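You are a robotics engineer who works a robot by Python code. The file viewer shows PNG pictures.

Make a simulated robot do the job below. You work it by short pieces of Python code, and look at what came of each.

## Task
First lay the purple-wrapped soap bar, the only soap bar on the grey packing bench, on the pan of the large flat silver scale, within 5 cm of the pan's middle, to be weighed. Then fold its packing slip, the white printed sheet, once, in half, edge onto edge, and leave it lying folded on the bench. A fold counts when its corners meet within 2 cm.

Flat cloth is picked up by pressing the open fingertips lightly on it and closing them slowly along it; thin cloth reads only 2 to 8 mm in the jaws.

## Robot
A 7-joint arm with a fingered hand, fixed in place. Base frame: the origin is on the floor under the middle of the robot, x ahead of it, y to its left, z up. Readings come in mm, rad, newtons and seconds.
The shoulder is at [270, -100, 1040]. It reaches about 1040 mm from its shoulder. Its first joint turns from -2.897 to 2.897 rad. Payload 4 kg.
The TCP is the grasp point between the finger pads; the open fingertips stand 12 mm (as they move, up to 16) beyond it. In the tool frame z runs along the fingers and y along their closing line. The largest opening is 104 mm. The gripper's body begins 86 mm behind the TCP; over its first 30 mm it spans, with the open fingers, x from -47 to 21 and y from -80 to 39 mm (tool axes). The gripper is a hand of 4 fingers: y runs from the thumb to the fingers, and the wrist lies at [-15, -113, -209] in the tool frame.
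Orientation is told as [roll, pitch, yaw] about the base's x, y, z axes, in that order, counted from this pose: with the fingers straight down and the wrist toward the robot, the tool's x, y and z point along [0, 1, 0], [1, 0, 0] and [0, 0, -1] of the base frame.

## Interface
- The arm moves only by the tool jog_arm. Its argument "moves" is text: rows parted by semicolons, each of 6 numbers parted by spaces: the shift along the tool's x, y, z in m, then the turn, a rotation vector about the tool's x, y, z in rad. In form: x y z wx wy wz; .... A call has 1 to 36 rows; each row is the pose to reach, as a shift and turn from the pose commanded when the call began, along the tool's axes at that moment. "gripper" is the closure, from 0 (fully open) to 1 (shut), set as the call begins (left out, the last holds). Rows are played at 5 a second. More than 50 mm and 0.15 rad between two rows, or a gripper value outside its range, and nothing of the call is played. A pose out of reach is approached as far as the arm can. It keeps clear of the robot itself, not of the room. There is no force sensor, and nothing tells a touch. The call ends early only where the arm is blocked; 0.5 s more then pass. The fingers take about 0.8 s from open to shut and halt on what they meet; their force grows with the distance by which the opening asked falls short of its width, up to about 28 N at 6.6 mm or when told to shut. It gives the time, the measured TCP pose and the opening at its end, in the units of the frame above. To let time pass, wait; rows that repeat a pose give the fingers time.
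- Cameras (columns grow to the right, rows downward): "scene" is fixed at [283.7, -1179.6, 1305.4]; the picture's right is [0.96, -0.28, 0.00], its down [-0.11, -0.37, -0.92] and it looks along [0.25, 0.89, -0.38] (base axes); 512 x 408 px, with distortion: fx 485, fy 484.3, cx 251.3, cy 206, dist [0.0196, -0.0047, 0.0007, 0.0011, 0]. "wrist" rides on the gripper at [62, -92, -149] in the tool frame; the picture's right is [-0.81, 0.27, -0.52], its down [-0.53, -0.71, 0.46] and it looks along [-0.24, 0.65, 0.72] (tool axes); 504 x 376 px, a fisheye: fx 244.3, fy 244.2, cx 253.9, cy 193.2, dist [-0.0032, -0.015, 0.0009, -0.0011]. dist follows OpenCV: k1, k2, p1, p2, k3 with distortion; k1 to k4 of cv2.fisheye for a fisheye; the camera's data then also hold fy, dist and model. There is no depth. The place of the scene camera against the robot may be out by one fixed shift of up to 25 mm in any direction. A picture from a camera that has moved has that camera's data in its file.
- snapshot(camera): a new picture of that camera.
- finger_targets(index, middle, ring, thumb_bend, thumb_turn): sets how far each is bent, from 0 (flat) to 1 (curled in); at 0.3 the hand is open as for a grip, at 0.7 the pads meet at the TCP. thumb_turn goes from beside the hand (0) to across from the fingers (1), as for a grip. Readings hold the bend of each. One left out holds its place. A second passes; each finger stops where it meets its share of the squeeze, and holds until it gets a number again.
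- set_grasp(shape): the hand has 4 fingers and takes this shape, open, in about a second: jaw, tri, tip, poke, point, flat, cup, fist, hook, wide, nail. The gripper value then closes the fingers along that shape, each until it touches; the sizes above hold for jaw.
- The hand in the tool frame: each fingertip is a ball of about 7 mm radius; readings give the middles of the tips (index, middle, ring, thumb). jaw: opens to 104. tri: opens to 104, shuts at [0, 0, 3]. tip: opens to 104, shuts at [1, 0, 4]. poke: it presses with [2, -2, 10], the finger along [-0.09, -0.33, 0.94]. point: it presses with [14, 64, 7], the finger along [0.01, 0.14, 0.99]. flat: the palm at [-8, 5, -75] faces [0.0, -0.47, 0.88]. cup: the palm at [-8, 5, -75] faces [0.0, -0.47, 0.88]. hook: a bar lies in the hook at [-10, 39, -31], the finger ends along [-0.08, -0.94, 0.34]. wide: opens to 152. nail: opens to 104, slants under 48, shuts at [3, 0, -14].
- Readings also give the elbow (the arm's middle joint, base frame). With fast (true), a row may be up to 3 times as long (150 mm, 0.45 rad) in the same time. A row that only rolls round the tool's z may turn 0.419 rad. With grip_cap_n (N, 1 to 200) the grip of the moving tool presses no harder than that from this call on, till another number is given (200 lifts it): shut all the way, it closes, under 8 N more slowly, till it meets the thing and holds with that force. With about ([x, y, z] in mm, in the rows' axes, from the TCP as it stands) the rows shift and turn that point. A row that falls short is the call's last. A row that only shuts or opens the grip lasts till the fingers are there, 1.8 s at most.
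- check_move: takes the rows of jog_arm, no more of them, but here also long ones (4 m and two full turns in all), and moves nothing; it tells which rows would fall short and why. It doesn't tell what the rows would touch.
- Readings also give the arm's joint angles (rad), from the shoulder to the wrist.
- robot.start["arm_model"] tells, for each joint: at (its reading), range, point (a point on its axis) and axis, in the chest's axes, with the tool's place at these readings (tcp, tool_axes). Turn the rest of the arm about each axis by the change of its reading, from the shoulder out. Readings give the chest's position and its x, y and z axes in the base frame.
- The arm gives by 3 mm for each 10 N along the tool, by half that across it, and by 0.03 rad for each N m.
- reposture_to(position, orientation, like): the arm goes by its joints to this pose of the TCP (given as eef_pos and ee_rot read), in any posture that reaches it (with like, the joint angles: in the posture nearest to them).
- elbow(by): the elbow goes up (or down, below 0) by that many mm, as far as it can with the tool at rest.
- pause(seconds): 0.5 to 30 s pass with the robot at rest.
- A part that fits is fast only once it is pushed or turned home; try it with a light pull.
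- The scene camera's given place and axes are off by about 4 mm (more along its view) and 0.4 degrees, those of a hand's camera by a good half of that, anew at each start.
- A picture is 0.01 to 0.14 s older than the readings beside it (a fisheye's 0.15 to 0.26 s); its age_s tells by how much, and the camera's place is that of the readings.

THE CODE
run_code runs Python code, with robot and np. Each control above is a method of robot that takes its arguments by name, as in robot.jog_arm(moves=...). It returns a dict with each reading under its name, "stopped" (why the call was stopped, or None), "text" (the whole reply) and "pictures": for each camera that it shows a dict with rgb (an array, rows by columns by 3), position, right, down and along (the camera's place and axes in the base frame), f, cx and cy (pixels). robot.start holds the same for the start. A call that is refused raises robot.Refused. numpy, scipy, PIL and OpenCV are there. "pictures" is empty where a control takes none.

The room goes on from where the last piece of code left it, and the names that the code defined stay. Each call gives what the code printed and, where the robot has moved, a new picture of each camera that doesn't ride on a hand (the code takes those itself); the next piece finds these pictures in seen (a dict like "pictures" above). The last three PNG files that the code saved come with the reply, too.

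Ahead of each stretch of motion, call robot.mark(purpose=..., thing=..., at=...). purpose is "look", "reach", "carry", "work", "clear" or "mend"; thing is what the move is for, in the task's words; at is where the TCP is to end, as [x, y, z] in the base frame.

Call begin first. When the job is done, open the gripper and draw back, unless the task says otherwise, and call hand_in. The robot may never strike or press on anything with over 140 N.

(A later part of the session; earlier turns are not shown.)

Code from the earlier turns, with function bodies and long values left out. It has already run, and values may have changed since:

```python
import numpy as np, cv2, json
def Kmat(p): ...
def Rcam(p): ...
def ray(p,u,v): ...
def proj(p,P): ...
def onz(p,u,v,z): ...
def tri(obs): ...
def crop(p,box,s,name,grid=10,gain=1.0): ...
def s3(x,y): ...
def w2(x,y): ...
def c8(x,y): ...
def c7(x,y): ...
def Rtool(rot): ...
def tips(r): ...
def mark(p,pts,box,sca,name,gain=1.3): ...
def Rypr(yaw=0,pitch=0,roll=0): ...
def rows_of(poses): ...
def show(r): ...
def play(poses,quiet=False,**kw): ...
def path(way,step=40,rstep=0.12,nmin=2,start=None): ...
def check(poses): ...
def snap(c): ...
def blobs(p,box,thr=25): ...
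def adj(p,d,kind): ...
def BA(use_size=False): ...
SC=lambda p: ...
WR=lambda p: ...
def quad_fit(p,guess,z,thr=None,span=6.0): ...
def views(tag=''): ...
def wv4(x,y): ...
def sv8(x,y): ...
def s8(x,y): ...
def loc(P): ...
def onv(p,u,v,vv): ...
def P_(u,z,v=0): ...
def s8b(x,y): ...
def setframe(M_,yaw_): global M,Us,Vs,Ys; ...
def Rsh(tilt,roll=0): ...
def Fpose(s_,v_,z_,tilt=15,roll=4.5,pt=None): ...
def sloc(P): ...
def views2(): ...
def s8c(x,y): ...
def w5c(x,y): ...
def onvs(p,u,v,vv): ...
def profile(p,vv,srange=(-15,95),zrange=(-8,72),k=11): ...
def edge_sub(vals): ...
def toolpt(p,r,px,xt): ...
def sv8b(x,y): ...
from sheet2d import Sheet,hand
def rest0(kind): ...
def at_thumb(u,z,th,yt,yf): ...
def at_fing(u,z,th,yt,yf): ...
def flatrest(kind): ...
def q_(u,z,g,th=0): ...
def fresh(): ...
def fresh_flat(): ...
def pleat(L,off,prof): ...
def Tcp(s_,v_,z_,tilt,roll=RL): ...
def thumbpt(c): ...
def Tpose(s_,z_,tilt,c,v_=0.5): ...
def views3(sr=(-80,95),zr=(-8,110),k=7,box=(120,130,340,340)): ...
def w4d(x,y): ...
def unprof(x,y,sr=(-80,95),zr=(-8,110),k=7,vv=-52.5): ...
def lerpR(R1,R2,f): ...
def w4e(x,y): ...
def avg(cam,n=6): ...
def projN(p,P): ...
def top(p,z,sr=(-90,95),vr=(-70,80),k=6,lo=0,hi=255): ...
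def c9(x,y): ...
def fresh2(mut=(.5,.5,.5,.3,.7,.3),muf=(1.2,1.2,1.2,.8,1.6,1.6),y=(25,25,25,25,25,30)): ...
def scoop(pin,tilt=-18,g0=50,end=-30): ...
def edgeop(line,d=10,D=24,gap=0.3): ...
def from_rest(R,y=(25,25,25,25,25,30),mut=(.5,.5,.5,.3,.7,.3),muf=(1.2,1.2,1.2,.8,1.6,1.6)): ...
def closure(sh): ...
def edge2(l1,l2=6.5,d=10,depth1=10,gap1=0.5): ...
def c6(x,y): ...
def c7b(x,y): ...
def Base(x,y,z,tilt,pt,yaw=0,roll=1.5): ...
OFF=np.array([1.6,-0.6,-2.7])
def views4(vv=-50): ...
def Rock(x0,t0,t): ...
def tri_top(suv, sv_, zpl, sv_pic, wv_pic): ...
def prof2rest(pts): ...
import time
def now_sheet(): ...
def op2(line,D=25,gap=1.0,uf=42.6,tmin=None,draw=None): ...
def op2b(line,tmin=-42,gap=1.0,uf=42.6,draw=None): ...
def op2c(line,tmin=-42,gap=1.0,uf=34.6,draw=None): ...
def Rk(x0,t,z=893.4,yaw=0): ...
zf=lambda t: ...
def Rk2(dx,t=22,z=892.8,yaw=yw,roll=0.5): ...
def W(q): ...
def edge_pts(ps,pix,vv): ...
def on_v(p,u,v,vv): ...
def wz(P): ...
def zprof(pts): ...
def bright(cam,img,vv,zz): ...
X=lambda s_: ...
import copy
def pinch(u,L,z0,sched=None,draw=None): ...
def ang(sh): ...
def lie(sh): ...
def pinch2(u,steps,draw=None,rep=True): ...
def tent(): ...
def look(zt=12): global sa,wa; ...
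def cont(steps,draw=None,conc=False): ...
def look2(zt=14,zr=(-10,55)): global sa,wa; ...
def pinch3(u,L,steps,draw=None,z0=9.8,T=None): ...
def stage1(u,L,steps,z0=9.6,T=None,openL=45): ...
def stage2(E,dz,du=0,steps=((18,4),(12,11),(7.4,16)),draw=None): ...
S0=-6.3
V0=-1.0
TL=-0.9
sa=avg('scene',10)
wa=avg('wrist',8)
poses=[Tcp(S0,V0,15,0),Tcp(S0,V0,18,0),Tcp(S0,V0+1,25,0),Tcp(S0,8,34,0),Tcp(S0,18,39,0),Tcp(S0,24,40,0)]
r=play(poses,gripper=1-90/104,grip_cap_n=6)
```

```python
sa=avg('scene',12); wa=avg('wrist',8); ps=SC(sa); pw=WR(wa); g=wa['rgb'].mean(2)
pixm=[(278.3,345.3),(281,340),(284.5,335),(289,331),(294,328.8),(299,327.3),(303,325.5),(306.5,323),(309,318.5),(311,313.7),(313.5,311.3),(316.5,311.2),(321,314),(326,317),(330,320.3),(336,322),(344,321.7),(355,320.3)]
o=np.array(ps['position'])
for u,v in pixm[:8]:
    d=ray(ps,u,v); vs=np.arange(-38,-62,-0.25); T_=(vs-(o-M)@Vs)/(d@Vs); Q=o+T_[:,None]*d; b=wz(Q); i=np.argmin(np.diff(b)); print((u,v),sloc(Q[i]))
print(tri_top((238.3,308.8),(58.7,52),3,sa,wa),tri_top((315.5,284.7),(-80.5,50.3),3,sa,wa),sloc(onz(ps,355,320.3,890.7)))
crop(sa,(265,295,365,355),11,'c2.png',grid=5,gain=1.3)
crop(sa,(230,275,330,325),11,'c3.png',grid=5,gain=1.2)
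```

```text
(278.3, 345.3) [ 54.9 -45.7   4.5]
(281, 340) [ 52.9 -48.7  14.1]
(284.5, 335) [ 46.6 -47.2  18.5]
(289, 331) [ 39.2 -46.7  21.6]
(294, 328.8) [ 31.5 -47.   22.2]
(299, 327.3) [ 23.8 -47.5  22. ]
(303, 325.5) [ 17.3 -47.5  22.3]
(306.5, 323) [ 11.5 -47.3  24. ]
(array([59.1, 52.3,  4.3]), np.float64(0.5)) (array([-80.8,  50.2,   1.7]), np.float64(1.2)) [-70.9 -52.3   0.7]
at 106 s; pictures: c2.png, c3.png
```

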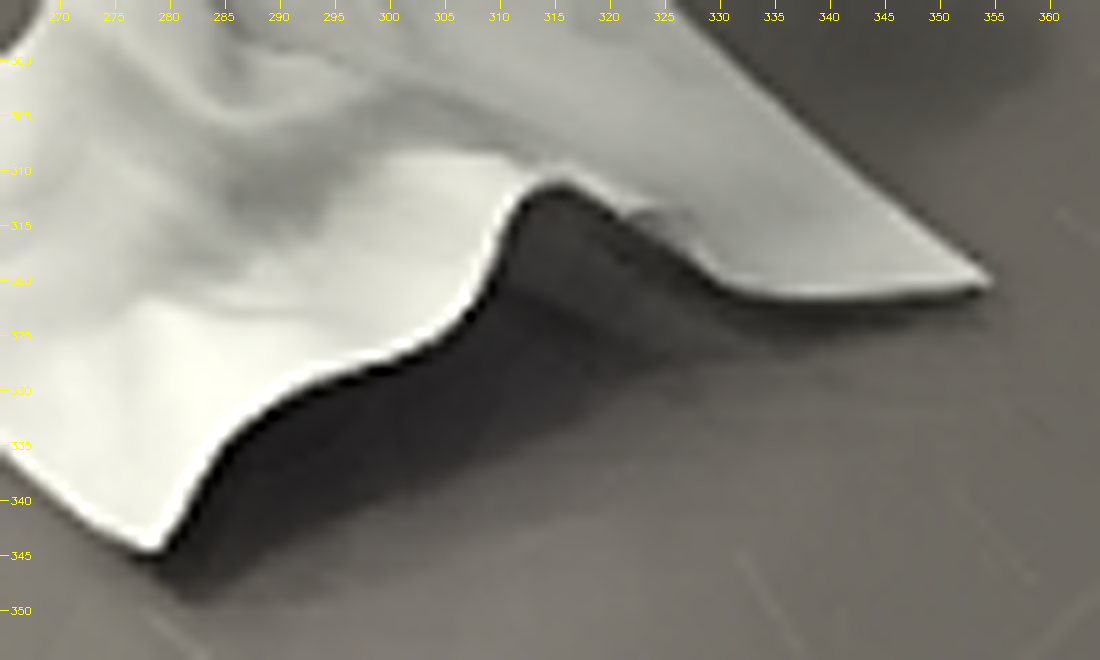

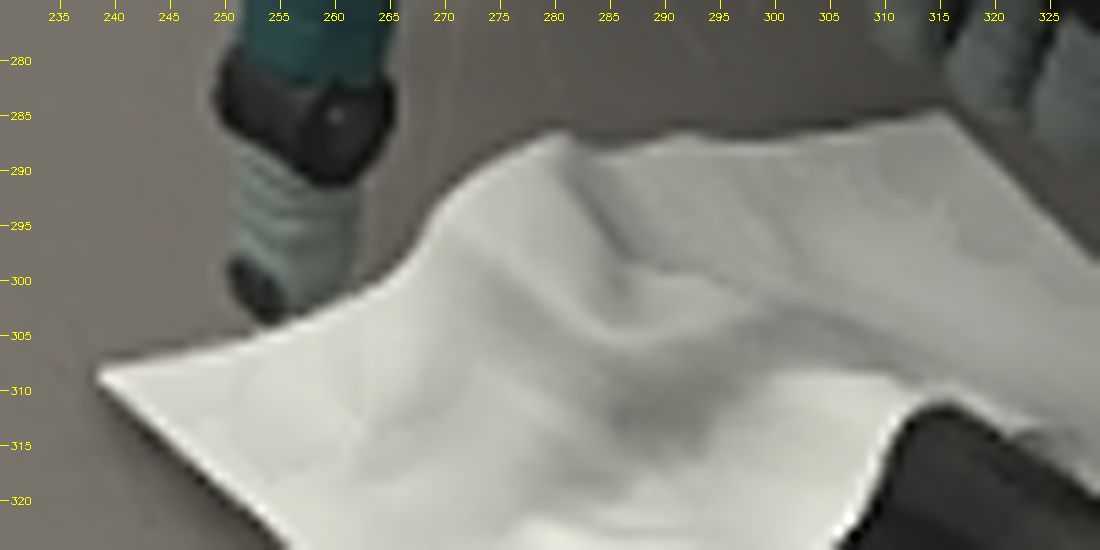

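```python
vv_=np.r_[[-47.3]*11,np.linspace(-47.3,-52,7)]
Pm=np.array([on_v(ps,u,v,w) for (u,v),w in zip(pixm,vv_)]); print(Pm[:,[0,2]].tolist())
pm3=[tuple(q) for q in Pm[:,[0,2]]]
pp3=[(59.3,5),(50,3.6),(40,2.4),(30,2.2),(20,3.2),(13,5),(9,8),(6,12.5),(0,15.8),(-7,17.7),(-13,18.5),(-17,15.5),(-21,12.8),(-28,11.5),(-34,11.3),(-42,8),(-52,4.5),(-65,2),(-80.5,0.7)]
Rm4=prof2rest(pm3); Rp4=prof2rest(pp3); print(Rm4); print(Rp4)
Rc4=np.array([2,5,5,8,10,20,5,-50,3,-32,-22,0,2,0,3,3,3,0,0.])
Rc5=np.array([0,-3,-3,3,8,20,15,-25,-32,-32,-12,0,-10,6,6,4,2,0,0.])
Rt=np.array([Rm4,Rp4,Rc4,Rc5,Rm4,Rp4]); RF=Rt.copy()
for it in range(2):
    sh=from_rest(list(RF),y=(25,)*6,mut=(.4,)*6,muf=(.7,)*6); RF=RF+0.8*(Rt-ang(sh)); print(sh.x.imag.max(1).round(1))
print(RF.round().astype(int))
T4=from_rest(list(RF),y=(25,25,25,25,30,30),mut=(.4,)*6,muf=(.9,)*6); T4.x=T4.x-(T4.x[:,:1].real+T4.x[:,-1:].real)/2
t0=time.time()
E4=stage1(1,52,[(34,13),(25,20),(16,26),(7.4,29)],T=T4); E4.draw('m1.png',-80,80,1.3,7,zt=110,zb=5)
F1=stage2(E4,-7,draw='m2.png'); F2=stage2(E4,-12,draw='m3.png')
print(time.time()-t0)
```

```text
[[56.0, 6.0], [51.9, 12.8], [46.6, 18.5], [39.6, 22.1], [31.7, 22.5], [23.6, 21.8], [17.2, 22.2], [11.5, 24.0], [7.7, 29.7], [4.7, 36.3], [0.7, 38.6], [-4.4, 36.9], [-11.7, 30.3], [-20.1, 22.9], [-26.9, 15.4], [-37.3, 9.3], [-51.3, 5.0], [-71.2, 0.4]]
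len 154.4 u of v10,v11 5.3 10.9 head 59.0
len 148.3 u of v10,v11 9.9 16.4 head -9.0
[-11. -19. -25.  -8.   8.  21.  39. -12. -67. -28.   3.  -4.  -2.  15.
  10.   6.   2.   1.   2.]
[  1.   4.   3.   6.   6.  21.  19. -28. -11. -31. -11.  23.  -2. -16.
   6.   6.   4.   3.   3.]
[23.9 13.7 24.3 25.7 23.9 13.7]
[30.8 15.4 32.5 39.8 30.8 15.4]
[[-11 -19 -26  -9   6  19  37 -14 -69 -30   1  -6  -4  13   8   4   1   0
    2]
 [  1   4   3   7   6  21  18 -29 -12 -32 -12  22  -3 -17   5   5   3   3
    3]
 [  2   4   4   6   8  18   3 -52   1 -34 -24  -2   0  -2   1   2   2  -1
    0]
 [  0  -4  -4   2   6  18  13 -27 -33 -33 -14  -2 -12   4   4   3   1  -1
    0]
 [-11 -19 -26  -9   6  19  37 -14 -69 -30   1  -6  -4  13   8   4   1   0
    2]
 [  1   4   3   7   6  21  18 -29 -12 -32 -12  22  -3 -17   5   5   3   3
    3]]
u 1 52 [(34, 13), (25, 20), (16, 26), (7.4, 29)]
[-15, 6, -9, 6, 19, 37, -14, -74, -49, 1, -6, -4, 13, 8, 4, 1, 0] sum -84 gap 118.3 h 36.6
[4, 3, 7, 6, 21, 18, -29, -12, -76, -19, 22, -3, -17, 5, 5, 3, 3] sum -56 gap 120.9 h 36.7
[4, 4, 6, 8, 18, 3, -52, 1, -34, -29, -2, 0, -2, 1, 2, 2, -1] sum -69 gap 123.9 h 36.2
[-4, -4, 2, 6, 18, 13, -27, -33, -33, -14, -2, -12, 4, 4, 3, 1, -1] sum -78 gap 126.0 h 35.8
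[-19, -19, -9, 6, 19, 37, -14, -69, -74, 1, -6, -4, 13, 8, 4, 1, 0] sum -133 gap 103.9 h 45.6
[4, 3, 7, 6, 21, 18, -29, -12, -60, -13, 22, -3, -17, 5, 5, 3, 3] sum -34 gap 132.8 h 25.6
crown u [-5.5 -6.  -3.  -1.   1.9 -4.2]
dz -7 du 0 h 36.394598687288834
[-9, 6, 19, 37, -14, -80, -109, 25, -6, -4, 13, 8, 4] sum -125 gap 52.0 h 94.5
[7, 6, 21, 18, -29, -12, -76, -19, 22, -3, -17, 5, 5] sum -56 gap 121.3 h 36.4
[6, 8, 18, 3, -52, 1, -137, -29, 19, 0, -2, 1, 2] sum -152 gap 30.3 h 102.3
[2, 6, 18, 13, -4, -40, -121, -14, -1, -12, 4, 4, 3] sum -148 gap 28.7 h 100.8
[-9, 6, 19, 37, -14, -69, -80, 1, -6, -4, 13, 8, 4] sum -139 gap 18.0 h 108.1
[7, 6, 21, 18, -29, -12, -60, -13, 22, -3, -17, 5, 5] sum -34 gap 132.8 h 25.6
  lying: gap [ 41.9 110.4   7.   12.2  56.  127.8] du [ 17.7  85.9   2.9   1.5  28.2 114.9] h [38.1 69.6  8.7 12.4 48.5 56.2]
dz -12 du 0 h 36.394598687288834
[-9, 6, 19, 37, -14, -74, -101, 1, -6, -4, 13, 8, 4] sum -136 gap 51.8 h 100.8
[7, 6, 21, 18, -29, -12, -124, -19, 22, -3, -17, 5, 5] sum -103 gap 24.5 h 106.8
[6, 8, 18, 3, -52, 1, -93, -48, -2, 0, -2, 1, 2] sum -146 gap 26.6 h 112.6
[2, 6, 18, 13, -27, -33, -101, -14, -2, -12, 4, 4, 3] sum -146 gap 19.4 h 110.3
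[-9, 6, 19, 37, -14, -69, -74, 1, -6, -4, 13, 8, 4] sum -133 gap 18.0 h 108.5
[7, 6, 21, 18, -29, -12, -60, -13, 22, -3, -17, 5, 5] sum -34 gap 132.8 h 25.6
  lying: gap [ 32.4  45.3   9.3  20.8  63.5 127.8] du [ 12.7  15.    0.3   3.4  34.3 114.9] h [30.  43.  14.1 20.7 53.7 56.2]
32.12056064605713
at 106 s; pictures: m1.png, m2.png, m3.png
```

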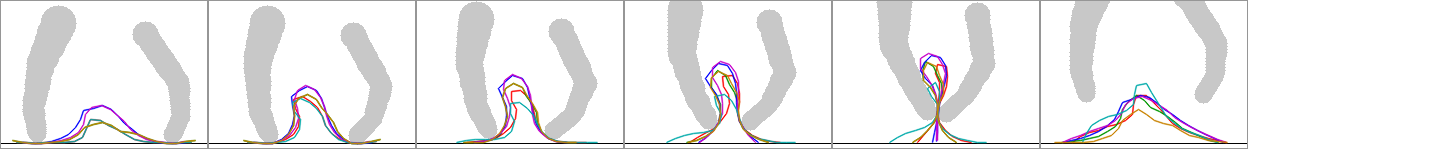

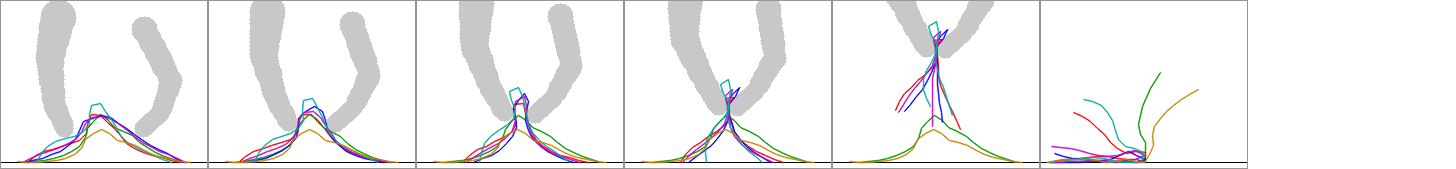

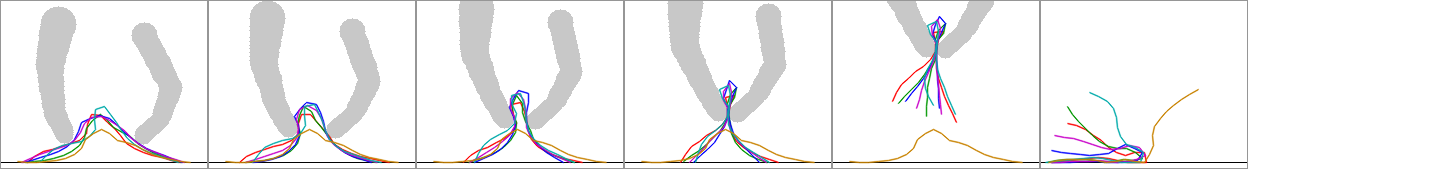

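```python
def press(s2,d,tilt=15,draw=None,slide=0,zend=7.6,yt=45,yf=45,verbose=True):
    sh=copy.deepcopy(s2); sh.frames=[]
    sh.x=sh.x-sh.x.real.max(1,keepdims=True)
    u=-d
    sh.q=np.array(at_fing(u,100,tilt,yt,yf),float); sh.go(at_fing(u,45,tilt,yt,yf),0.3,snaps=1); sh.go(at_fing(u,zend,tilt,yt,yf),0.7,snaps=2)
    if slide: sh.go(at_fing(u+slide,zend,tilt,yt,yf),0.5)
    sh.go(at_fing(u+slide,90,tilt,yt,yf),0.5,snaps=0); sh.go(sh.q,0.5)
    if verbose: sh.rep(3,16)
    dd=sh.x[:,0]-sh.x[:,-1]; print('  press',d,slide,': gap',np.abs(dd).round(1),'du',dd.real.round(1),'h',sh.x.imag.max(1).round(1))
    if draw: sh.draw(draw,-110,50,1.3,6,zt=100,zb=5)
    return sh
t0=time.time()
P1=press(F2[1],6,25,'m1.png'); P2=press(F2[1],12,25,'m2.png'); P3=press(P2,5,25,'m3.png'); print(time.time()-t0)
import os,shutil; print(os.cpu_count(), shutil.which('gcc'), shutil.which('cc'), shutil.which('clang'))
```

```text
[-9, 6, 19, 37, -6, -33, -149, 1, -6, -4, 13, 8, 4] sum -135 gap 32.6 h 31.0
[7, 6, 21, 18, -29, -12, -149, -19, 22, -3, -17, 5, 5] sum -129 gap 16.9 h 16.7
[6, 8, 18, 3, -49, 1, -149, -44, -2, 0, -2, 1, 2] sum -197 gap 10.4 h 10.5
[2, 6, 18, 13, -27, -26, -149, -14, -2, -12, 4, 4, 3] sum -186 gap 7.4 h 7.5
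[-9, 6, 19, 37, 12, -117, -74, 1, -6, -4, 13, 8, 4] sum -156 gap 33.4 h 28.9
[7, 6, 21, 18, -29, -12, -60, -13, 22, -3, -17, 5, 5] sum -34 gap 129.1 h 57.4
  press 6 0 : gap [ 32.6  16.9  10.4   7.4  33.4 129.1] du [ 10.8   3.7   1.8   1.5  18.3 115.7] h [31.  16.7 10.5  7.5 28.9 57.4]
[-9, 6, 19, 37, 8, -74, -113, 1, -6, -4, 13, 8, 4] sum -126 gap 40.7 h 37.3
[7, 6, 21, 18, -22, -12, -147, -19, 22, -3, -17, 5, 5] sum -119 gap 20.4 h 20.1
[6, 8, 18, 3, -10, 1, -133, -48, -2, 0, -2, 1, 2] sum -145 gap 12.0 h 12.2
[2, 6, 18, 13, -12, -33, -139, -14, -2, -12, 4, 4, 3] sum -169 gap 7.8 h 7.9
[-9, 6, 19, 37, 5, -89, -80, 1, -6, -4, 13, 8, 4] sum -140 gap 51.9 h 44.9
[7, 6, 21, 18, -29, -12, -60, -13, 22, -3, -17, 5, 5] sum -34 gap 129.1 h 57.4
  press 12 0 : gap [ 40.7  20.4  12.    7.8  51.9 129.1] du [ 16.7   4.4  -0.4   1.3  26.4 115.7] h [37.3 20.1 12.2  7.9 44.9 57.4]
[-9, 6, 19, 37, 8, -30, -149, 1, -6, -4, 13, 8, 4] sum -118 gap 45.1 h 41.3
[7, 6, 21, 18, -22, -12, -149, -19, 22, -3, -17, 5, 5] sum -121 gap 18.1 h 17.9
[6, 8, 18, 3, -10, 1, -149, -43, -2, 0, -2, 1, 2] sum -156 gap 16.4 h 16.5
[2, 6, 18, 13, -12, -29, -149, -14, -2, -12, 4, 4, 3] sum -174 gap 10.9 h 11.0
[-9, 6, 19, 37, 5, -138, -76, 1, -6, -4, 13, 8, 4] sum -185 gap 18.3 h 15.3
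[7, 6, 21, 18, -29, -12, -60, -13, 22, -3, -17, 5, 5] sum -34 gap 129.1 h 57.5
  press 5 0 : gap [ 45.1  18.1  16.4  10.9  18.3 129.1] du [ 18.4   3.9   1.7   1.5  14.8 115.6] h [41.3 17.9 16.5 11.  15.3 57.5]
31.012746572494507
2 None None None
at 106 s; pictures: m1.png, m2.png, m3.png
```

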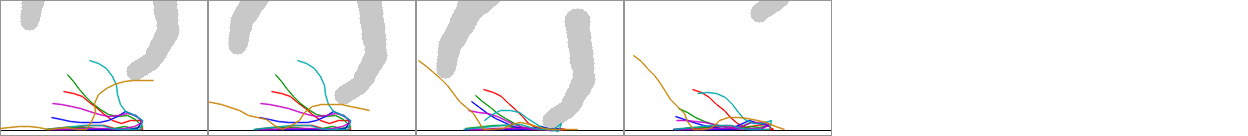

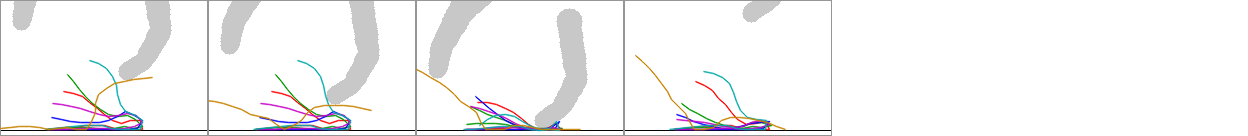

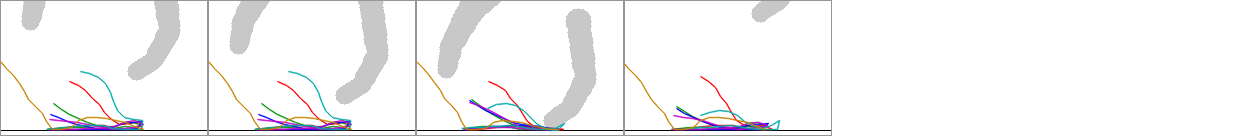

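```python
def corner(line=0.0,L=18.5,Lp=14,mode='lift',draw=None,T=None,muf=None):
    sh=copy.deepcopy(T or T5); sh.frames=[]
    sh.x=sh.x-sh.x[:,10:11].real
    d=(2*L-10.3)/np.sqrt(2)
    # pin on the far half so that material point 74+line+d is under the fingertip
    u0=line+d-3
    sh.q=np.array(at_fing(u0,60,33,L,L),float); sh.go(at_fing(u0,6.9,33,L,L),0.5,snaps=0)
    # put every sheet with the wanted material point under the tip
    j=(74+line+d)/7.4; j0=int(j); um=(sh.x[:,j0]*(1-(j-j0))+sh.x[:,j0+1]*(j-j0)).real
    sh.x=sh.x+(u0-um)[:,None]; sh.fh*=0; sh.ft*=0; sh.go(sh.q,0.1)
    sh.ue=u0-d-8; sh.go(at_fing(u0-8,6.9,33,L,L),0.4); u0-=8; ue=sh.ue
    for t in (0,-25,-45): sh.go(at_fing(u0,6.9,t,L,L),0.3,snaps=int(t==-45))
    def pose(Lk,w):   # tip centres w outward of the corner along the bisector
        H=hand([0,0,-45,Lk,Lk]); c=(H[0]+H[4])/2; tgt=ue+w*(-1+1j)/np.sqrt(2)
        return [(tgt-c).real,(tgt-c).imag,-45,Lk,Lk]
    sh.go(pose(L,9.9-L),0.2,snaps=0)
    sh.go(pose(Lp,9.9-Lp),0.4)
    if mode=='lift':
        sh.go(pose(Lp,9.9-Lp+5),0.2,snaps=0); sh.go(pose(10.5,9.9-Lp+5),0.2); sh.go(pose(10.5,9.9-Lp+15),0.2,snaps=0); sh.go(pose(7.4,9.9-Lp+15),0.2)
    else: sh.go(pose(7.4,2.8),0.4)
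    sh.go(pose(7.4,75),0.6,snaps=0); q=sh.q.copy(); q[2]=0; q[1]+=30; sh.go(q,0.4)
    print('line',line,'L',L,'Lp',Lp,mode); sh.rep(3,16)
    s2=copy.deepcopy(sh); s2.ue=-1e4; s2=lie(s2); sh.frames+=s2.frames
    if draw: sh.draw(draw,-110,70,1.05,8,zt=120,zb=70)
    return sh,s2
RF5=[RF[0].copy(),RF[1],RF[2],RF[3],RF[2],RF[3]]; RF5[0][8]=-52; RF5[0][9]=-42; RF5[0][6]=30
T5=from_rest(RF5,y=(25,)*6,mut=(.4,)*6,muf=(.8,.8,.8,.8,.6,.6))
t0=time.time()
G1=corner(0,18.5,14,'lift','m1.png'); G2=corner(0,18.5,14,'force','m2.png'); G3=corner(0,22,16,'lift','m3.png'); print(time.time()-t0)
```

```text
line 0 L 18.5 Lp 14 lift
[-9, 6, 19, 30, 19, -142, -79, 4, 11, -4, 13, 8, 4] sum -174 gap 50.4 h 93.3
[7, 6, 21, 18, -3, -91, -142, 9, 22, -3, -17, 5, 5] sum -146 gap 50.1 h 91.3
[6, 8, 18, 3, -3, 1, -149, -24, 11, 0, -2, 1, 2] sum -116 gap 34.5 h 94.4
[2, 6, 18, 13, 12, -122, -105, 5, 13, -12, 4, 4, 3] sum -166 gap 40.8 h 92.7
[6, 8, 18, 3, -2, 1, -149, -24, 12, 0, -2, 1, 2] sum -116 gap 34.0 h 94.4
[2, 6, 18, 13, 12, -119, -109, 4, 15, -12, 4, 4, 3] sum -167 gap 40.9 h 92.7
  lying: gap [28.4 30.1 28.2 16.9 28.5 16.8] du [18.4 11.7  6.5  9.9  6.6  9.5] h [24.6 28.  27.7 13.9 28.  14.1]
line 0 L 18.5 Lp 14 force
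[-9, 6, 19, 30, 31, -132, -95, 2, 30, -4, 13, 8, 4] sum -150 gap 60.3 h 93.3
[7, 6, 21, 18, 16, -111, -119, 4, 30, -3, -17, 5, 5] sum -121 gap 60.5 h 92.1
[6, 8, 18, 3, 14, 1, -149, -24, 30, 0, -2, 1, 2] sum -81 gap 61.3 h 94.4
[2, 6, 18, 13, 23, -122, -106, 2, 33, -12, 4, 4, 3] sum -139 gap 54.2 h 92.6
[6, 8, 18, 3, 14, 1, -149, -24, 30, 0, -2, 1, 2] sum -81 gap 61.1 h 94.4
[2, 6, 18, 13, 24, -116, -115, 2, 32, -12, 4, 4, 3] sum -142 gap 53.2 h 92.5
  lying: gap [47.3 42.5 65.7 35.3 65.7 35.5] du [25.7 19.8 33.  15.7 33.  15.1] h [39.8 37.8 57.  31.9 57.  32.4]
line 0 L 22 Lp 16 lift
[-9, 6, 19, 30, -34, -91, -95, 1, -1, 13, 13, 8, 4] sum -189 gap 30.2 h 99.7
[7, 6, 21, 18, -29, -89, -96, 7, 51, 0, -17, 5, 5] sum -94 gap 65.2 h 97.8
[6, 8, 18, 18, -49, -70, -117, 15, 42, 10, -2, 1, 2] sum -107 gap 65.1 h 97.3
[2, 6, 18, 17, -25, -95, -89, 2, 33, 0, 4, 4, 3] sum -128 gap 51.2 h 98.3
[6, 8, 18, 18, -49, -48, -134, -3, 42, 10, -2, 1, 2] sum -121 gap 36.7 h 97.3
[2, 6, 18, 17, -25, -93, -91, 2, 34, 0, 4, 4, 3] sum -127 gap 52.5 h 98.3
  lying: gap [14.1 44.7 39.3 28.3 29.3 28.9] du [12.4 20.  15.7 12.7  9.4 12.7] h [15.6 40.1 36.2 25.5 28.  26.2]
68.56590151786804
at 106 s; pictures: m1.png, m2.png, m3.png
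```

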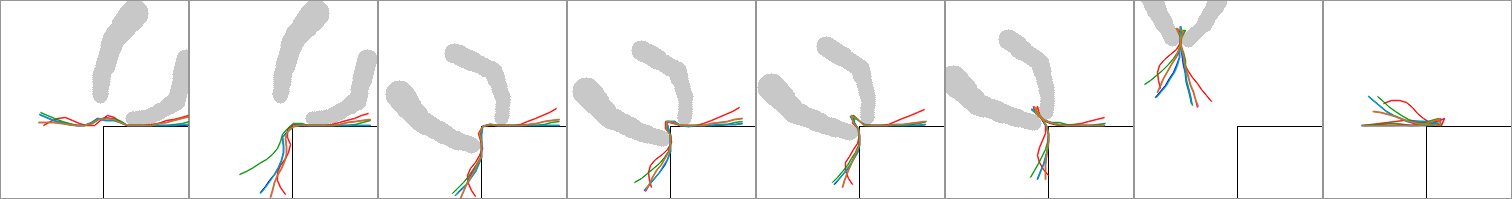

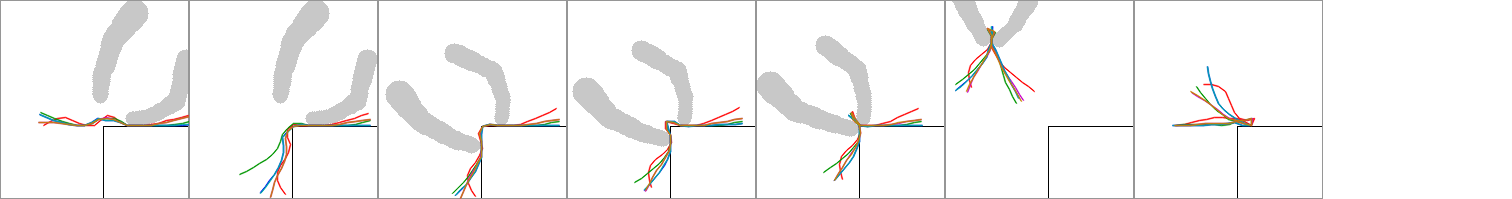

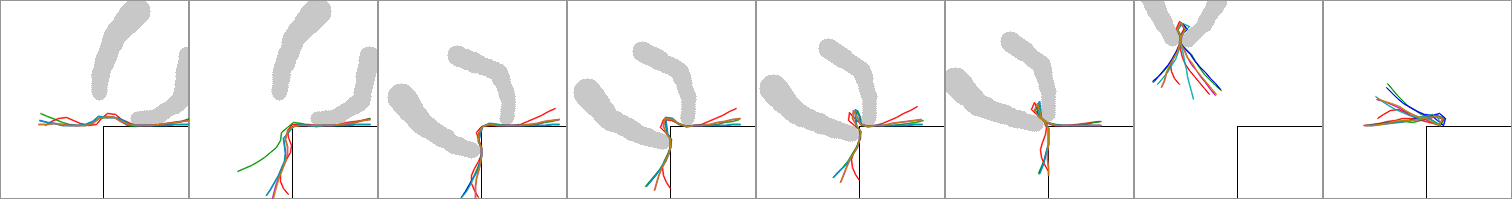

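```python
def postedge(s2,dpin=9,dedge=27,D=34,gap=1.5,draw=None,tm=None):
    sh=copy.deepcopy(s2); sh.frames=[]; sh.ue=-1e4
    sh.x=sh.x-sh.x.real.max(1,keepdims=True); u=-dpin; yf=D/2
    sh.q=np.array(at_fing(u,90,30,yf,yf),float); sh.go(at_fing(u,35,30,yf,yf),0.3,snaps=0); sh.go(at_fing(u,7.6,30,yf,yf),0.5,snaps=1)
    d=dedge-dpin; sh.ue=u-d-5; u-=5; sh.go(at_fing(u,7.6,30,yf,yf),0.3,snaps=0)
    th=tm or -np.degrees(np.arccos((d+8.2+gap)/D))
    for t in (0,th/2,th): sh.go(at_fing(u,7.6,t,yf,yf),0.3,snaps=int(t!=th/2))
    for t in (th/2,0,30): sh.go(at_fing(u,7.6,t,yf,yf),0.2,snaps=int(t==30))
    sh.go(at_fing(u+30,7.6,30,yf,yf),0.3,snaps=0); sh.go(at_fing(u+80,7.6,30,yf,yf),0.4,snaps=1)
    sh.go(at_fing(u+80,70,30,yf,yf),0.5,snaps=0); sh.go(sh.q,0.5)
    print('pin',dpin,'edge',dedge,'D',D,'tilt',round(th)); sh.rep(2,17)
    dd=sh.x[:,0]-sh.x[:,-1]; print('  gap',np.abs(dd).round(1),'du',dd.real.round(1),'h',sh.x.imag.max(1).round(1))
    if draw: sh.draw(draw,-100,90,1.2,6,zt=70,zb=60)
    return sh
t0=time.time()
H1=postedge(G1[1],9,27,36,draw='m1.png'); H2=postedge(G1[1],9,21,29,draw='m2.png'); H3=postedge(G2[1],9,21,29,draw='m3.png'); print(time.time()-t0)
```

```text
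pin 9 edge 27 D 36 tilt -40
[-24, -9, -39, -4, 31, 19, -150, -43, 4, 11, 38, 13, 8, 4, 1] sum -168 gap 33.6 h 30.4
[3, 7, -14, -34, 18, -3, -35, -148, 9, 20, -3, 39, 8, 5, 3] sum -115 gap 23.0 h 23.1
[4, 6, 8, -47, 3, -3, 1, -149, -24, 11, 0, 47, 1, 2, 2] sum -133 gap 10.9 h 15.4
[-4, 2, -39, -7, 13, 12, -45, -144, 9, 13, -12, 13, 32, 3, 1] sum -158 gap 6.4 h 17.4
[4, 6, 8, -46, 3, -2, 1, -149, -24, 12, 0, 48, 1, 2, 2] sum -131 gap 25.0 h 18.2
[-4, 2, -39, -8, 13, 12, -44, -144, 4, 15, -12, 14, 33, 3, 1] sum -162 gap 4.9 h 16.5
  gap [33.6 23.  10.9  6.4 25.   4.9] du [ 23.9   2.4   0.4   4.4 -23.1   4.4] h [30.4 23.1 15.4 17.4 18.2 16.5]
pin 9 edge 21 D 29 tilt -42
[-26, -9, 6, -54, 18, 19, -150, -43, 4, 51, -4, 13, 8, 4, 1] sum -190 gap 22.6 h 20.1
[3, 7, 6, -30, -24, -3, -36, -148, 9, 10, 26, 23, 5, 5, 3] sum -132 gap 11.4 h 18.0
[4, 6, 8, 18, -48, -3, 1, -149, -24, 11, 48, -2, 1, 2, 2] sum -119 gap 19.0 h 19.1
[-4, 2, 6, -54, 13, 12, -47, -142, 9, 13, -12, 55, 4, 3, 1] sum -148 gap 10.5 h 18.8
[4, 6, 8, 18, -48, -2, 1, -149, -24, 12, 49, -2, 1, 2, 2] sum -119 gap 46.9 h -49.4
[-4, 2, 6, -55, 13, 12, -46, -142, 4, 15, -12, 55, 4, 3, 1] sum -150 gap 8.3 h 18.4
  gap [22.6 11.4 19.  10.5 46.9  8.3] du [ 21.5   1.8   2.2   2.7 -45.2   2.3] h [ 20.1  18.   19.1  18.8 -49.4  18.4]
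pin 9 edge 21 D 29 tilt -42
[-26, -9, 6, -51, 24, 31, -150, -44, 2, 46, -4, 13, 8, 4, 1] sum -177 gap 30.6 h 27.2
[3, 7, 6, -58, 17, 16, -45, -143, 4, 19, -3, 55, 5, 5, 3] sum -98 gap 35.6 h 35.4
[4, 6, 8, 18, -50, 10, 1, -149, -24, 30, 46, -2, 1, 2, 2] sum -92 gap 53.4 h 8.1
[-4, 2, 6, -48, 13, 23, -150, -44, 2, 49, -12, 4, 4, 3, 1] sum -155 gap 19.3 h 13.4
[4, 6, 8, 18, -48, 10, 1, -149, -24, 30, 47, -2, 1, 2, 2] sum -90 gap 54.7 h 8.1
[-4, 2, -7, -53, 13, 33, -57, -141, 5, 10, 15, 33, 4, 3, 1] sum -149 gap 29.0 h 28.0
  gap [30.6 35.6 53.4 19.3 54.7 29. ] du [ 23.7   5.3 -47.3  15.7 -48.2   8.1] h [27.2 35.4  8.1 13.4  8.1 28. ]
63.5195734500885
at 106 s; pictures: m1.png, m2.png, m3.png
```

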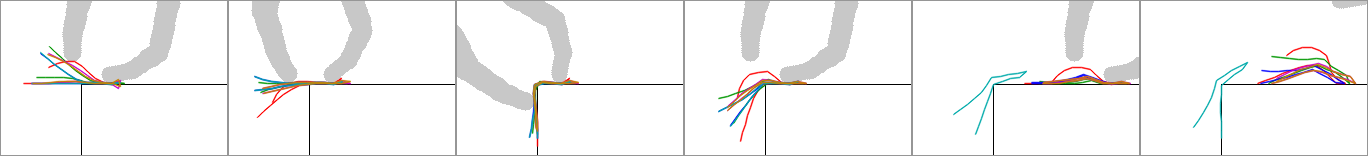

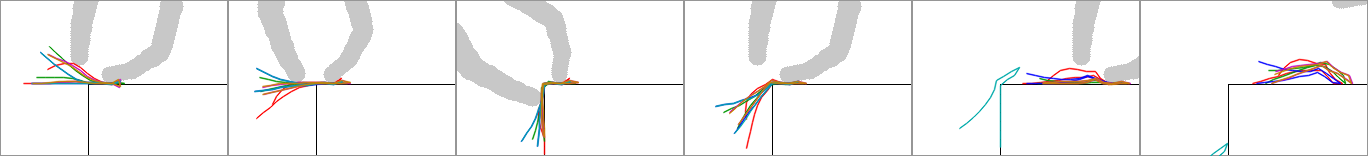

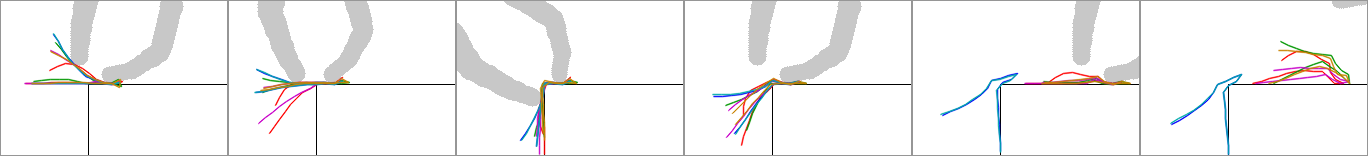

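```python
def matpt(sh,m):
    j=m/7.4; j0=int(j); return sh.x[:,j0]*(1-(j-j0))+sh.x[:,j0+1]*(j-j0)
def eop(T,pin,line,depth=11,gap=1.5,draw=None,back=True,tag=''):
    sh=copy.deepcopy(T); sh.frames=[]; sh.ue=-1e4
    sh.x=sh.x-matpt(sh,pin).real[:,None]; yf=13; u0=0.
    sh.q=np.array(at_fing(u0,70,28,55,yf),float); sh.go(at_fing(u0,6.9,28,55,yf),0.6,snaps=0)
    sh.x=sh.x-matpt(sh,pin).real[:,None]; sh.fh*=0; sh.ft*=0; sh.go(sh.q,0.1,snaps=1)
    d=pin-line-np.clip((pin-line-20)*0.08,0,9)
    D=np.hypot(d+7.7+gap,7+depth); th=-np.degrees(np.arctan2(7+depth,d+7.7+gap))+1.5; yt=D-yf
    sh.ue=u0-d-8; u0-=8; sh.go(at_fing(u0,6.9,28,yt,yf),0.4,snaps=0)
    for t in (0,th/2,th): sh.go(at_fing(u0,6.9,t,yt,yf),0.3,snaps=int(t!=th/2))
    for t in (th/2,0,28): sh.go(at_fing(u0,6.9,t,yt,yf),0.2,snaps=int(t==28))
    sh.go(at_fing(u0+30,6.9,28,55,yf),0.35,snaps=0); sh.go(at_fing(u0+95,6.9,28,55,yf),0.5,snaps=1)
    sh.go(at_fing(u0+95,100,28,55,yf),0.6,snaps=0); sh.go(sh.q,0.4)
    print(tag,'pin',pin,'line',line,'D',round(D),'tilt',round(th)); sh.rep(3,16)
    if draw: sh.draw(draw,-110,170,0.85,6,zt=90,zb=70)
    sh.ue=-1e4
    return sh
t0=time.time()
I1=eop(T5,94,48,draw='m1.png'); I2=eop(T5,72,48,draw='m2.png'); I3=eop(T5,82,50,draw='m3.png'); print(time.time()-t0)
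```

```text
pin 94 line 48 D 56 tilt -17
[-9, 6, -27, 30, -14, -52, -42, 1, 5, -4, 13, 8, 4] sum -134 gap 108.1 h 42.8
[7, 6, -29, 18, -29, -12, -32, -12, 22, -3, -17, 5, 5] sum -55 gap 136.3 h 25.1
[6, 8, -17, 3, -52, 1, -34, -24, 3, 0, -2, 1, 2] sum -94 gap 123.1 h 37.6
[2, 6, -27, 13, -27, -33, -33, -14, 3, -12, 4, 4, 3] sum -118 gap 115.4 h 44.3
[6, 8, -10, 3, -52, 1, -34, -24, 8, 0, -2, 1, 2] sum -82 gap 128.1 h 33.4
[2, 6, -11, 13, -27, -33, -33, -14, 7, -12, 4, 4, 3] sum -99 gap 125.8 h 37.1
 pin 72 line 48 D 37 tilt -27
[-9, 6, -21, -20, -14, -14, -20, 1, -6, -4, 13, 8, 4] sum -128 gap 117.8 h 34.8
[7, 6, -28, -8, -29, -7, -20, -12, 22, -3, -17, 5, 5] sum -63 gap 135.2 h 26.7
[6, 8, -37, 3, -52, 2, -17, -24, -2, 0, -2, 1, 2] sum -101 gap 122.1 h 38.7
[2, 6, -26, -10, -27, -9, -14, -14, -2, -12, 4, 4, 3] sum -102 gap 128.9 h 33.7
[6, 8, -37, 3, -52, 1, -15, -24, -2, 0, -2, 1, 2] sum -100 gap 122.8 h 38.2
[2, 6, -27, -8, -27, -9, -16, -14, -2, -12, 4, 4, 3] sum -103 gap 128.5 h 34.0
 pin 82 line 50 D 44 tilt -23
[-9, 6, 18, -30, -14, -52, 3, 16, -6, -4, 13, 8, 4] sum -100 gap 123.6 h 30.5
[7, 6, 21, -32, -29, -12, -30, -3, 22, -3, -17, 5, 5] sum -43 gap 136.2 h 23.0
[6, 8, 9, -23, -51, 1, -31, -5, -2, 0, -2, 1, 2] sum -76 gap 130.3 h 31.1
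[2, 6, 17, -29, -27, -33, -19, -1, -2, -12, 4, 4, 3] sum -95 gap 127.2 h 35.6
[6, 8, 7, -22, -52, 1, -31, -7, -2, 0, -2, 1, 2] sum -79 gap 127.8 h 33.5
[2, 6, 17, -28, -27, -33, -17, 4, -2, -12, 4, 4, 3] sum -87 gap 131.3 h 31.7
50.82474899291992
at 106 s; pictures: m1.png, m2.png, m3.png
```

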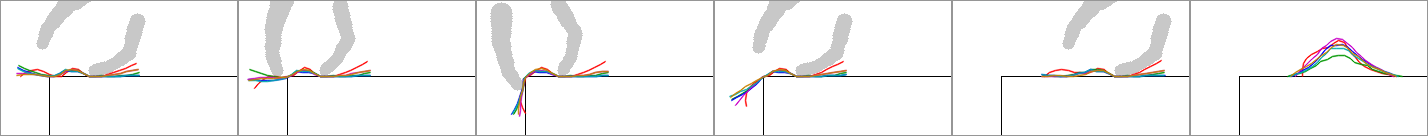

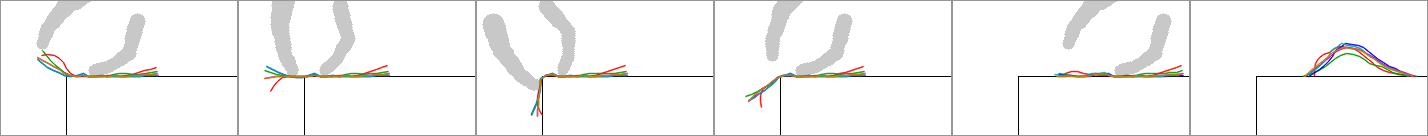

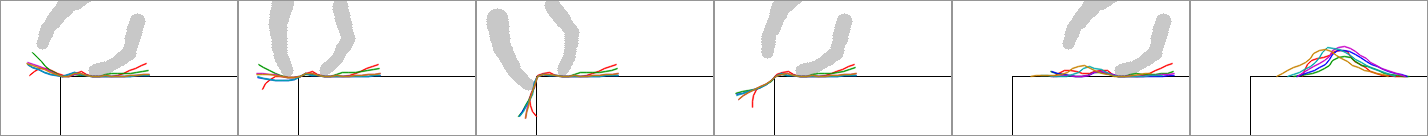

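```python
def chain(T,pin,linec,linea,draw=None,depth=10,deptha=11):
    sh=copy.deepcopy(T); sh.frames=[]; sh.ue=-1e4; yf=13; u0=0.
    sh.x=sh.x-matpt(sh,pin+7).real[:,None]
    sh.q=np.array(at_fing(u0,70,28,55,yf),float); sh.go(at_fing(u0,6.9,28,55,yf),0.5,snaps=0)
    sh.x=sh.x-matpt(sh,pin).real[:,None]; sh.fh*=0; sh.ft*=0; sh.go(sh.q,0.1,snaps=0)
    def rock(d,dep,u0):
        D=np.hypot(d+9,7+dep); th=-np.degrees(np.arctan2(7+dep,d+9))+1.5; yt=D-yf
        sh.go(at_fing(u0,6.9,28,yt,yf),0.15,snaps=0)
        for t in (0,th/2,th): sh.go(at_fing(u0,6.9,t,yt,yf),0.22,snaps=int(t==th))
        for t in (th/2,28): sh.go(at_fing(u0,6.9,t,yt,yf),0.2,snaps=int(t==28))
        print('  d',round(d,1),'D',round(D),'tilt',round(th))
    d=pin-linec-0.5; sh.ue=u0-d-8; u0-=8; sh.go(at_fing(u0,6.9,28,55,yf),0.4,snaps=0); rock(d,depth,u0)
    if linea:
        d2=pin-linea-4; u0+=d2-d; sh.go(at_fing(u0,6.9,28,45,yf),0.4); rock(d2,deptha,u0)
    sh.go(at_fing(u0+30,6.9,28,55,yf),0.3,snaps=0); sh.go(at_fing(u0+100,6.9,28,55,yf),0.45,snaps=1)
    sh.go(at_fing(u0+100,110,28,55,yf),0.6,snaps=0); sh.go(sh.q,0.4)
    print('pin',pin,'c',linec,'a',linea); sh.rep(3,16)
    if draw: sh.draw(draw,-90,190,0.85,7,zt=90,zb=80)
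    sh.ue=-1e4
    return sh
t0=time.time()
J1=chain(T5,87,76,50,'m1.png'); J2=chain(T5,93,76,50,'m2.png'); print(time.time()-t0)
K1=stage2(J1,-9,0,draw='m3.png'); K2=stage2(J2,-9,0)
```

```text
d 10.5 D 26 tilt -40
  d 33 D 46 tilt -22
pin 87 c 76 a 50
[-9, 6, 19, 30, -14, -38, -32, -27, 5, -4, 13, 8, 4] sum -92 gap 129.5 h 26.6
[7, 6, 21, -15, -29, -12, -39, -16, 22, -3, -17, 5, 5] sum -49 gap 133.5 h 26.9
[6, 8, 18, 3, -52, 1, -39, -16, 4, 0, -2, 1, 2] sum -55 gap 132.9 h 27.2
[2, 6, 18, 13, -27, -33, -31, -20, 4, -12, 4, 4, 3] sum -77 gap 131.6 h 29.7
[6, 8, 18, 3, -52, 1, -28, -27, 8, 0, -2, 1, 2] sum -51 gap 118.5 h 1.9
[2, 6, 18, 13, -27, -33, -18, -34, 8, -12, 4, 4, 3] sum -74 gap 112.0 h 1.7
  d 16.5 D 31 tilt -32
  d 39 D 51 tilt -19
pin 93 c 76 a 50
[-9, 6, 19, 30, -14, -35, -42, -16, 25, -4, 13, 8, 4] sum -68 gap 132.6 h 20.8
[7, 6, 21, -11, -29, -12, -36, -12, 22, -3, -17, 5, 5] sum -39 gap 136.5 h 22.7
[6, 8, 18, 3, -52, 1, -34, -21, 27, 0, -2, 1, 2] sum -31 gap 137.8 h 18.6
[2, 6, 18, 0, -27, -31, -35, -15, 19, -12, 4, 4, 3] sum -70 gap 132.8 h 28.7
[6, 8, 18, 3, -52, 1, -34, -22, 29, 0, -2, 1, 2] sum -31 gap 124.8 h 3.0
[2, 6, 18, 13, -27, -30, -33, -21, 25, -9, 4, 4, 3] sum -53 gap 119.6 h 2.3
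42.528034687042236
dz -9 du 0 h 26.711982143505935
[-9, 6, 19, 30, -14, -38, -137, -21, 5, -4, 13, 8, 4] sum -191 gap 37.8 h 100.4
[7, 6, 21, -5, -29, -107, -39, -16, 22, -3, -17, 5, 5] sum -134 gap 29.0 h 106.5
[6, 8, 18, 3, -52, -56, -81, -16, 8, 0, -2, 1, 2] sum -151 gap 27.4 h 103.3
[2, 6, 18, 13, -27, -33, -100, -20, 4, -12, 4, 4, 3] sum -145 gap 22.6 h 109.1
[-44, -47, -23, -16, -19, -4, -30, -26, 9, 0, -2, 1, 2] sum -343 gap 84.1 h 160.6
[-29, -20, 12, -11, -18, -20, -17, -28, 8, -12, 4, 4, 3] sum -172 gap 83.8 h 158.8
  lying: gap [10.3 23.6  9.8 21.1 85.  84. ] du [ 5.7 14.7  9.1  3.5 81.3 62.5] h [15.4 18.7 12.2 21.1 37.1 56.3]
dz -9 du 0 h 19.654512879877547
[-5, 6, 19, 30, -1, -79, -105, 7, 25, -4, 13, 8, 4] sum -96 gap 61.5 h 95.8
[7, 6, 21, -11, -29, -12, -117, -12, 22, -3, -17, 5, 5] sum -119 gap 14.9 h 111.7
[6, 8, 18, 5, -52, -100, -34, -21, 27, 0, -2, 1, 2] sum -131 gap 35.7 h 106.8
[2, 6, 18, 0, -27, -31, -99, -15, 19, -12, 4, 4, 3] sum -135 gap 24.4 h 108.4
[-61, -14, -3, -3, -19, -20, -15, -22, 35, 5, -2, 1, -11] sum -197 gap 93.2 h 106.0
[-22, -10, 11, -33, -23, -23, -20, -20, 37, -9, 4, 4, 3] sum -170 gap 81.5 h 148.4
  lying: gap [67.1 34.3 25.8 34.2 93.8 85.3] du [34.8  9.3 17.1 10.2 93.5 72.5] h [57.6 33.2 19.5 32.8 28.8 45.1]
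at 106 s; pictures: m1.png, m2.png, m3.png
```

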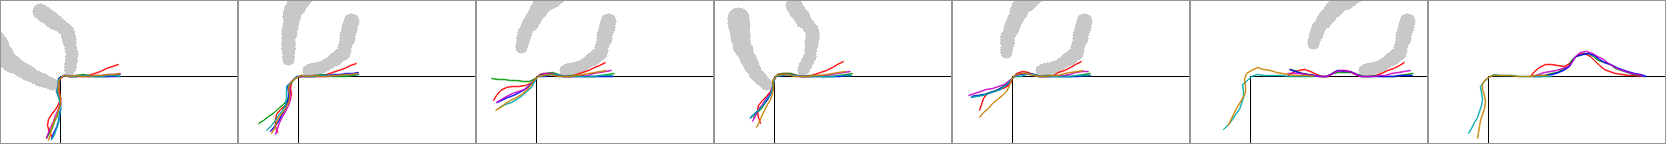

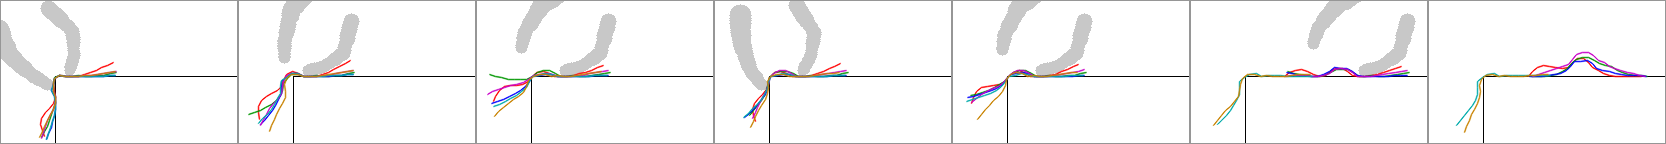

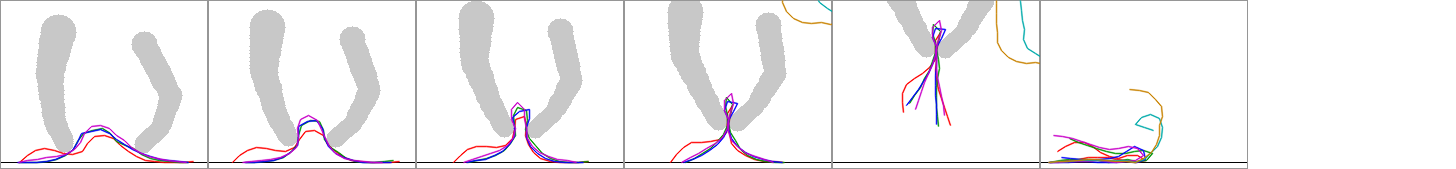

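```python
I1c=copy.deepcopy(I1); I1c.x=I1c.x-(I1c.x[:,:1].real+I1c.x[:,-1:].real)/2; I1c.fh*=0; I1c.ft*=0
print(I1c.x[:,10].real.round(1),(I1c.x[:,-1]-I1c.x[:,0]).real.round())
t0=time.time()
W1=pinch3(3,42,[(29,16),(20,28),(13,40),(7.4,48)],'m1.png',z0=9.6,T=I1c); Wp=press(W1[1],14,25,verbose=False); Wp2=press(Wp,6,25)
N1=pinch3(5,28,[(19,17),(14,28),(10,40),(7.4,48)],'m2.png',z0=9.6,T=I1c); Np=press(N1[1],6,25)
print(time.time()-t0)
```

```text
[-4.2 -0.2 -1.6 -1.5 -1.3 -0.6] [108. 136. 123. 115. 128. 126.]
u 3 42 [(29, 16), (20, 28), (13, 40), (7.4, 48)]
[-26, -9, 15, 8, 30, -14, -149, -34, 1, 5, -4, 13, 8, 4, 1] sum -180 gap 35.6 h 89.9
[3, 7, 45, -29, 18, -29, -12, -89, -29, 22, -3, -17, 5, 5, 3] sum -89 gap 16.9 h 117.4
[4, 41, 8, -17, 3, -52, 1, -43, -24, 3, 0, -2, 1, 2, 2] sum -69 gap 7.8 h 121.4
[-4, 35, 6, -27, 13, -27, -33, -34, -14, 3, -12, 4, 4, 3, 1] sum -85 gap 6.3 h 121.1
[4, 23, 23, -10, 3, -52, 1, -55, -24, 8, 0, -2, 1, 2, 2] sum -72 gap 10.7 h 117.4
[-4, 20, 13, -11, 13, -27, -33, -59, -14, 7, -12, 4, 4, 3, 1] sum -99 gap 14.8 h 116.5
  lying: gap [ 18.9  68.1 101.6 104.5  96.9  84.3] du [17.8 33.  73.7 76.8 66.8 49.9] h [13.5 59.7 70.1 71.1 70.5 68.1]
  press 14 0 : gap [19.2 17.6 75.3 71.1 63.3 12.2] du [17.8  3.6 71.7 66.6 59.2 10.5] h [13.9 17.5 23.  25.  22.7  9.2]
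[-9, 15, 8, 30, -14, -149, -34, 1, 5, -4, 13, 8, 4] sum -180 gap 19.0 h 13.6
[7, 45, -29, 18, -16, -12, -149, -29, 22, -3, -17, 5, 5] sum -137 gap 21.5 h 21.0
[150, 8, 0, 3, -122, -54, -28, -24, 3, 0, -2, 1, 2] sum -59 gap 75.8 h 22.8
[148, 6, -9, 13, -33, -149, -18, -14, 3, -12, 4, 4, 3] sum -66 gap 70.3 h 20.4
[125, 23, -10, 3, 20, -136, -74, -20, 8, 0, -2, 1, 2] sum -50 gap 66.0 h 21.2
[20, 13, -11, 13, 5, -144, -59, -14, 7, -12, 4, 4, 3] sum -177 gap 16.6 h 10.6
  press 6 0 : gap [19.  21.5 75.8 70.3 66.  16.6] du [17.8  5.5 72.3 67.3 62.6 13. ] h [13.6 21.  22.8 20.4 21.2 10.6]
u 5 28 [(19, 17), (14, 28), (10, 40), (7.4, 48)]
[-26, -9, 6, -27, 30, 48, -11, -148, -37, 5, -4, 20, 8, 4, 1] sum -169 gap 51.4 h 92.8
[3, 7, 6, -26, 25, 15, -12, -149, -12, 22, -3, -8, 5, 5, 3] sum -109 gap 39.6 h 89.6
[4, 6, 8, -13, 58, -44, 1, -147, -24, 3, 33, -2, 1, 2, 2] sum -107 gap 68.9 h 97.9
[-4, 2, 6, -15, 46, -2, -72, -111, 7, 3, 17, 4, 4, 3, 1] sum -116 gap 50.2 h 91.1
[4, 6, 8, -6, 53, -52, 1, -144, -24, 11, 31, -2, 1, 2, 2] sum -104 gap 67.2 h 97.7
[-4, 2, 6, -11, 56, -2, -71, -110, 2, 7, 7, 4, 4, 3, 1] sum -110 gap 55.2 h 92.0
  lying: gap [27.3 35.5 42.  44.8 38.5 50.1] du [10.4  9.1 14.  17.2 12.2 21.6] h [29.6 34.5 39.8 41.6 36.7 45.4]
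[-9, 6, -27, 30, 48, -11, -149, -37, 5, -4, 20, 8, 4] sum -169 gap 27.7 h 29.9
[7, 6, -26, 25, 15, -12, -149, -12, 22, -3, -8, 5, 5] sum -109 gap 35.4 h 34.4
[6, 8, -13, 58, -44, 1, -149, -24, 3, 33, -2, 1, 2] sum -109 gap 43.1 h 40.7
[2, 6, -15, 46, -2, -40, -146, 7, 3, 17, 4, 4, 3] sum -120 gap 34.4 h 33.2
[6, 8, -6, 53, -52, 1, -149, -24, 11, 31, -2, 1, 2] sum -109 gap 40.1 h 38.1
[2, 6, -11, 56, -2, -33, -149, 2, 7, 7, 4, 4, 3] sum -112 gap 42.1 h 39.5
  press 6 0 : gap [27.7 35.4 43.1 34.4 40.1 42.1] du [10.6  9.1 14.8  9.5 13.1 15.2] h [29.9 34.4 40.7 33.2 38.1 39.5]
49.038968563079834
at 106 s; pictures: m1.png, m2.png
```

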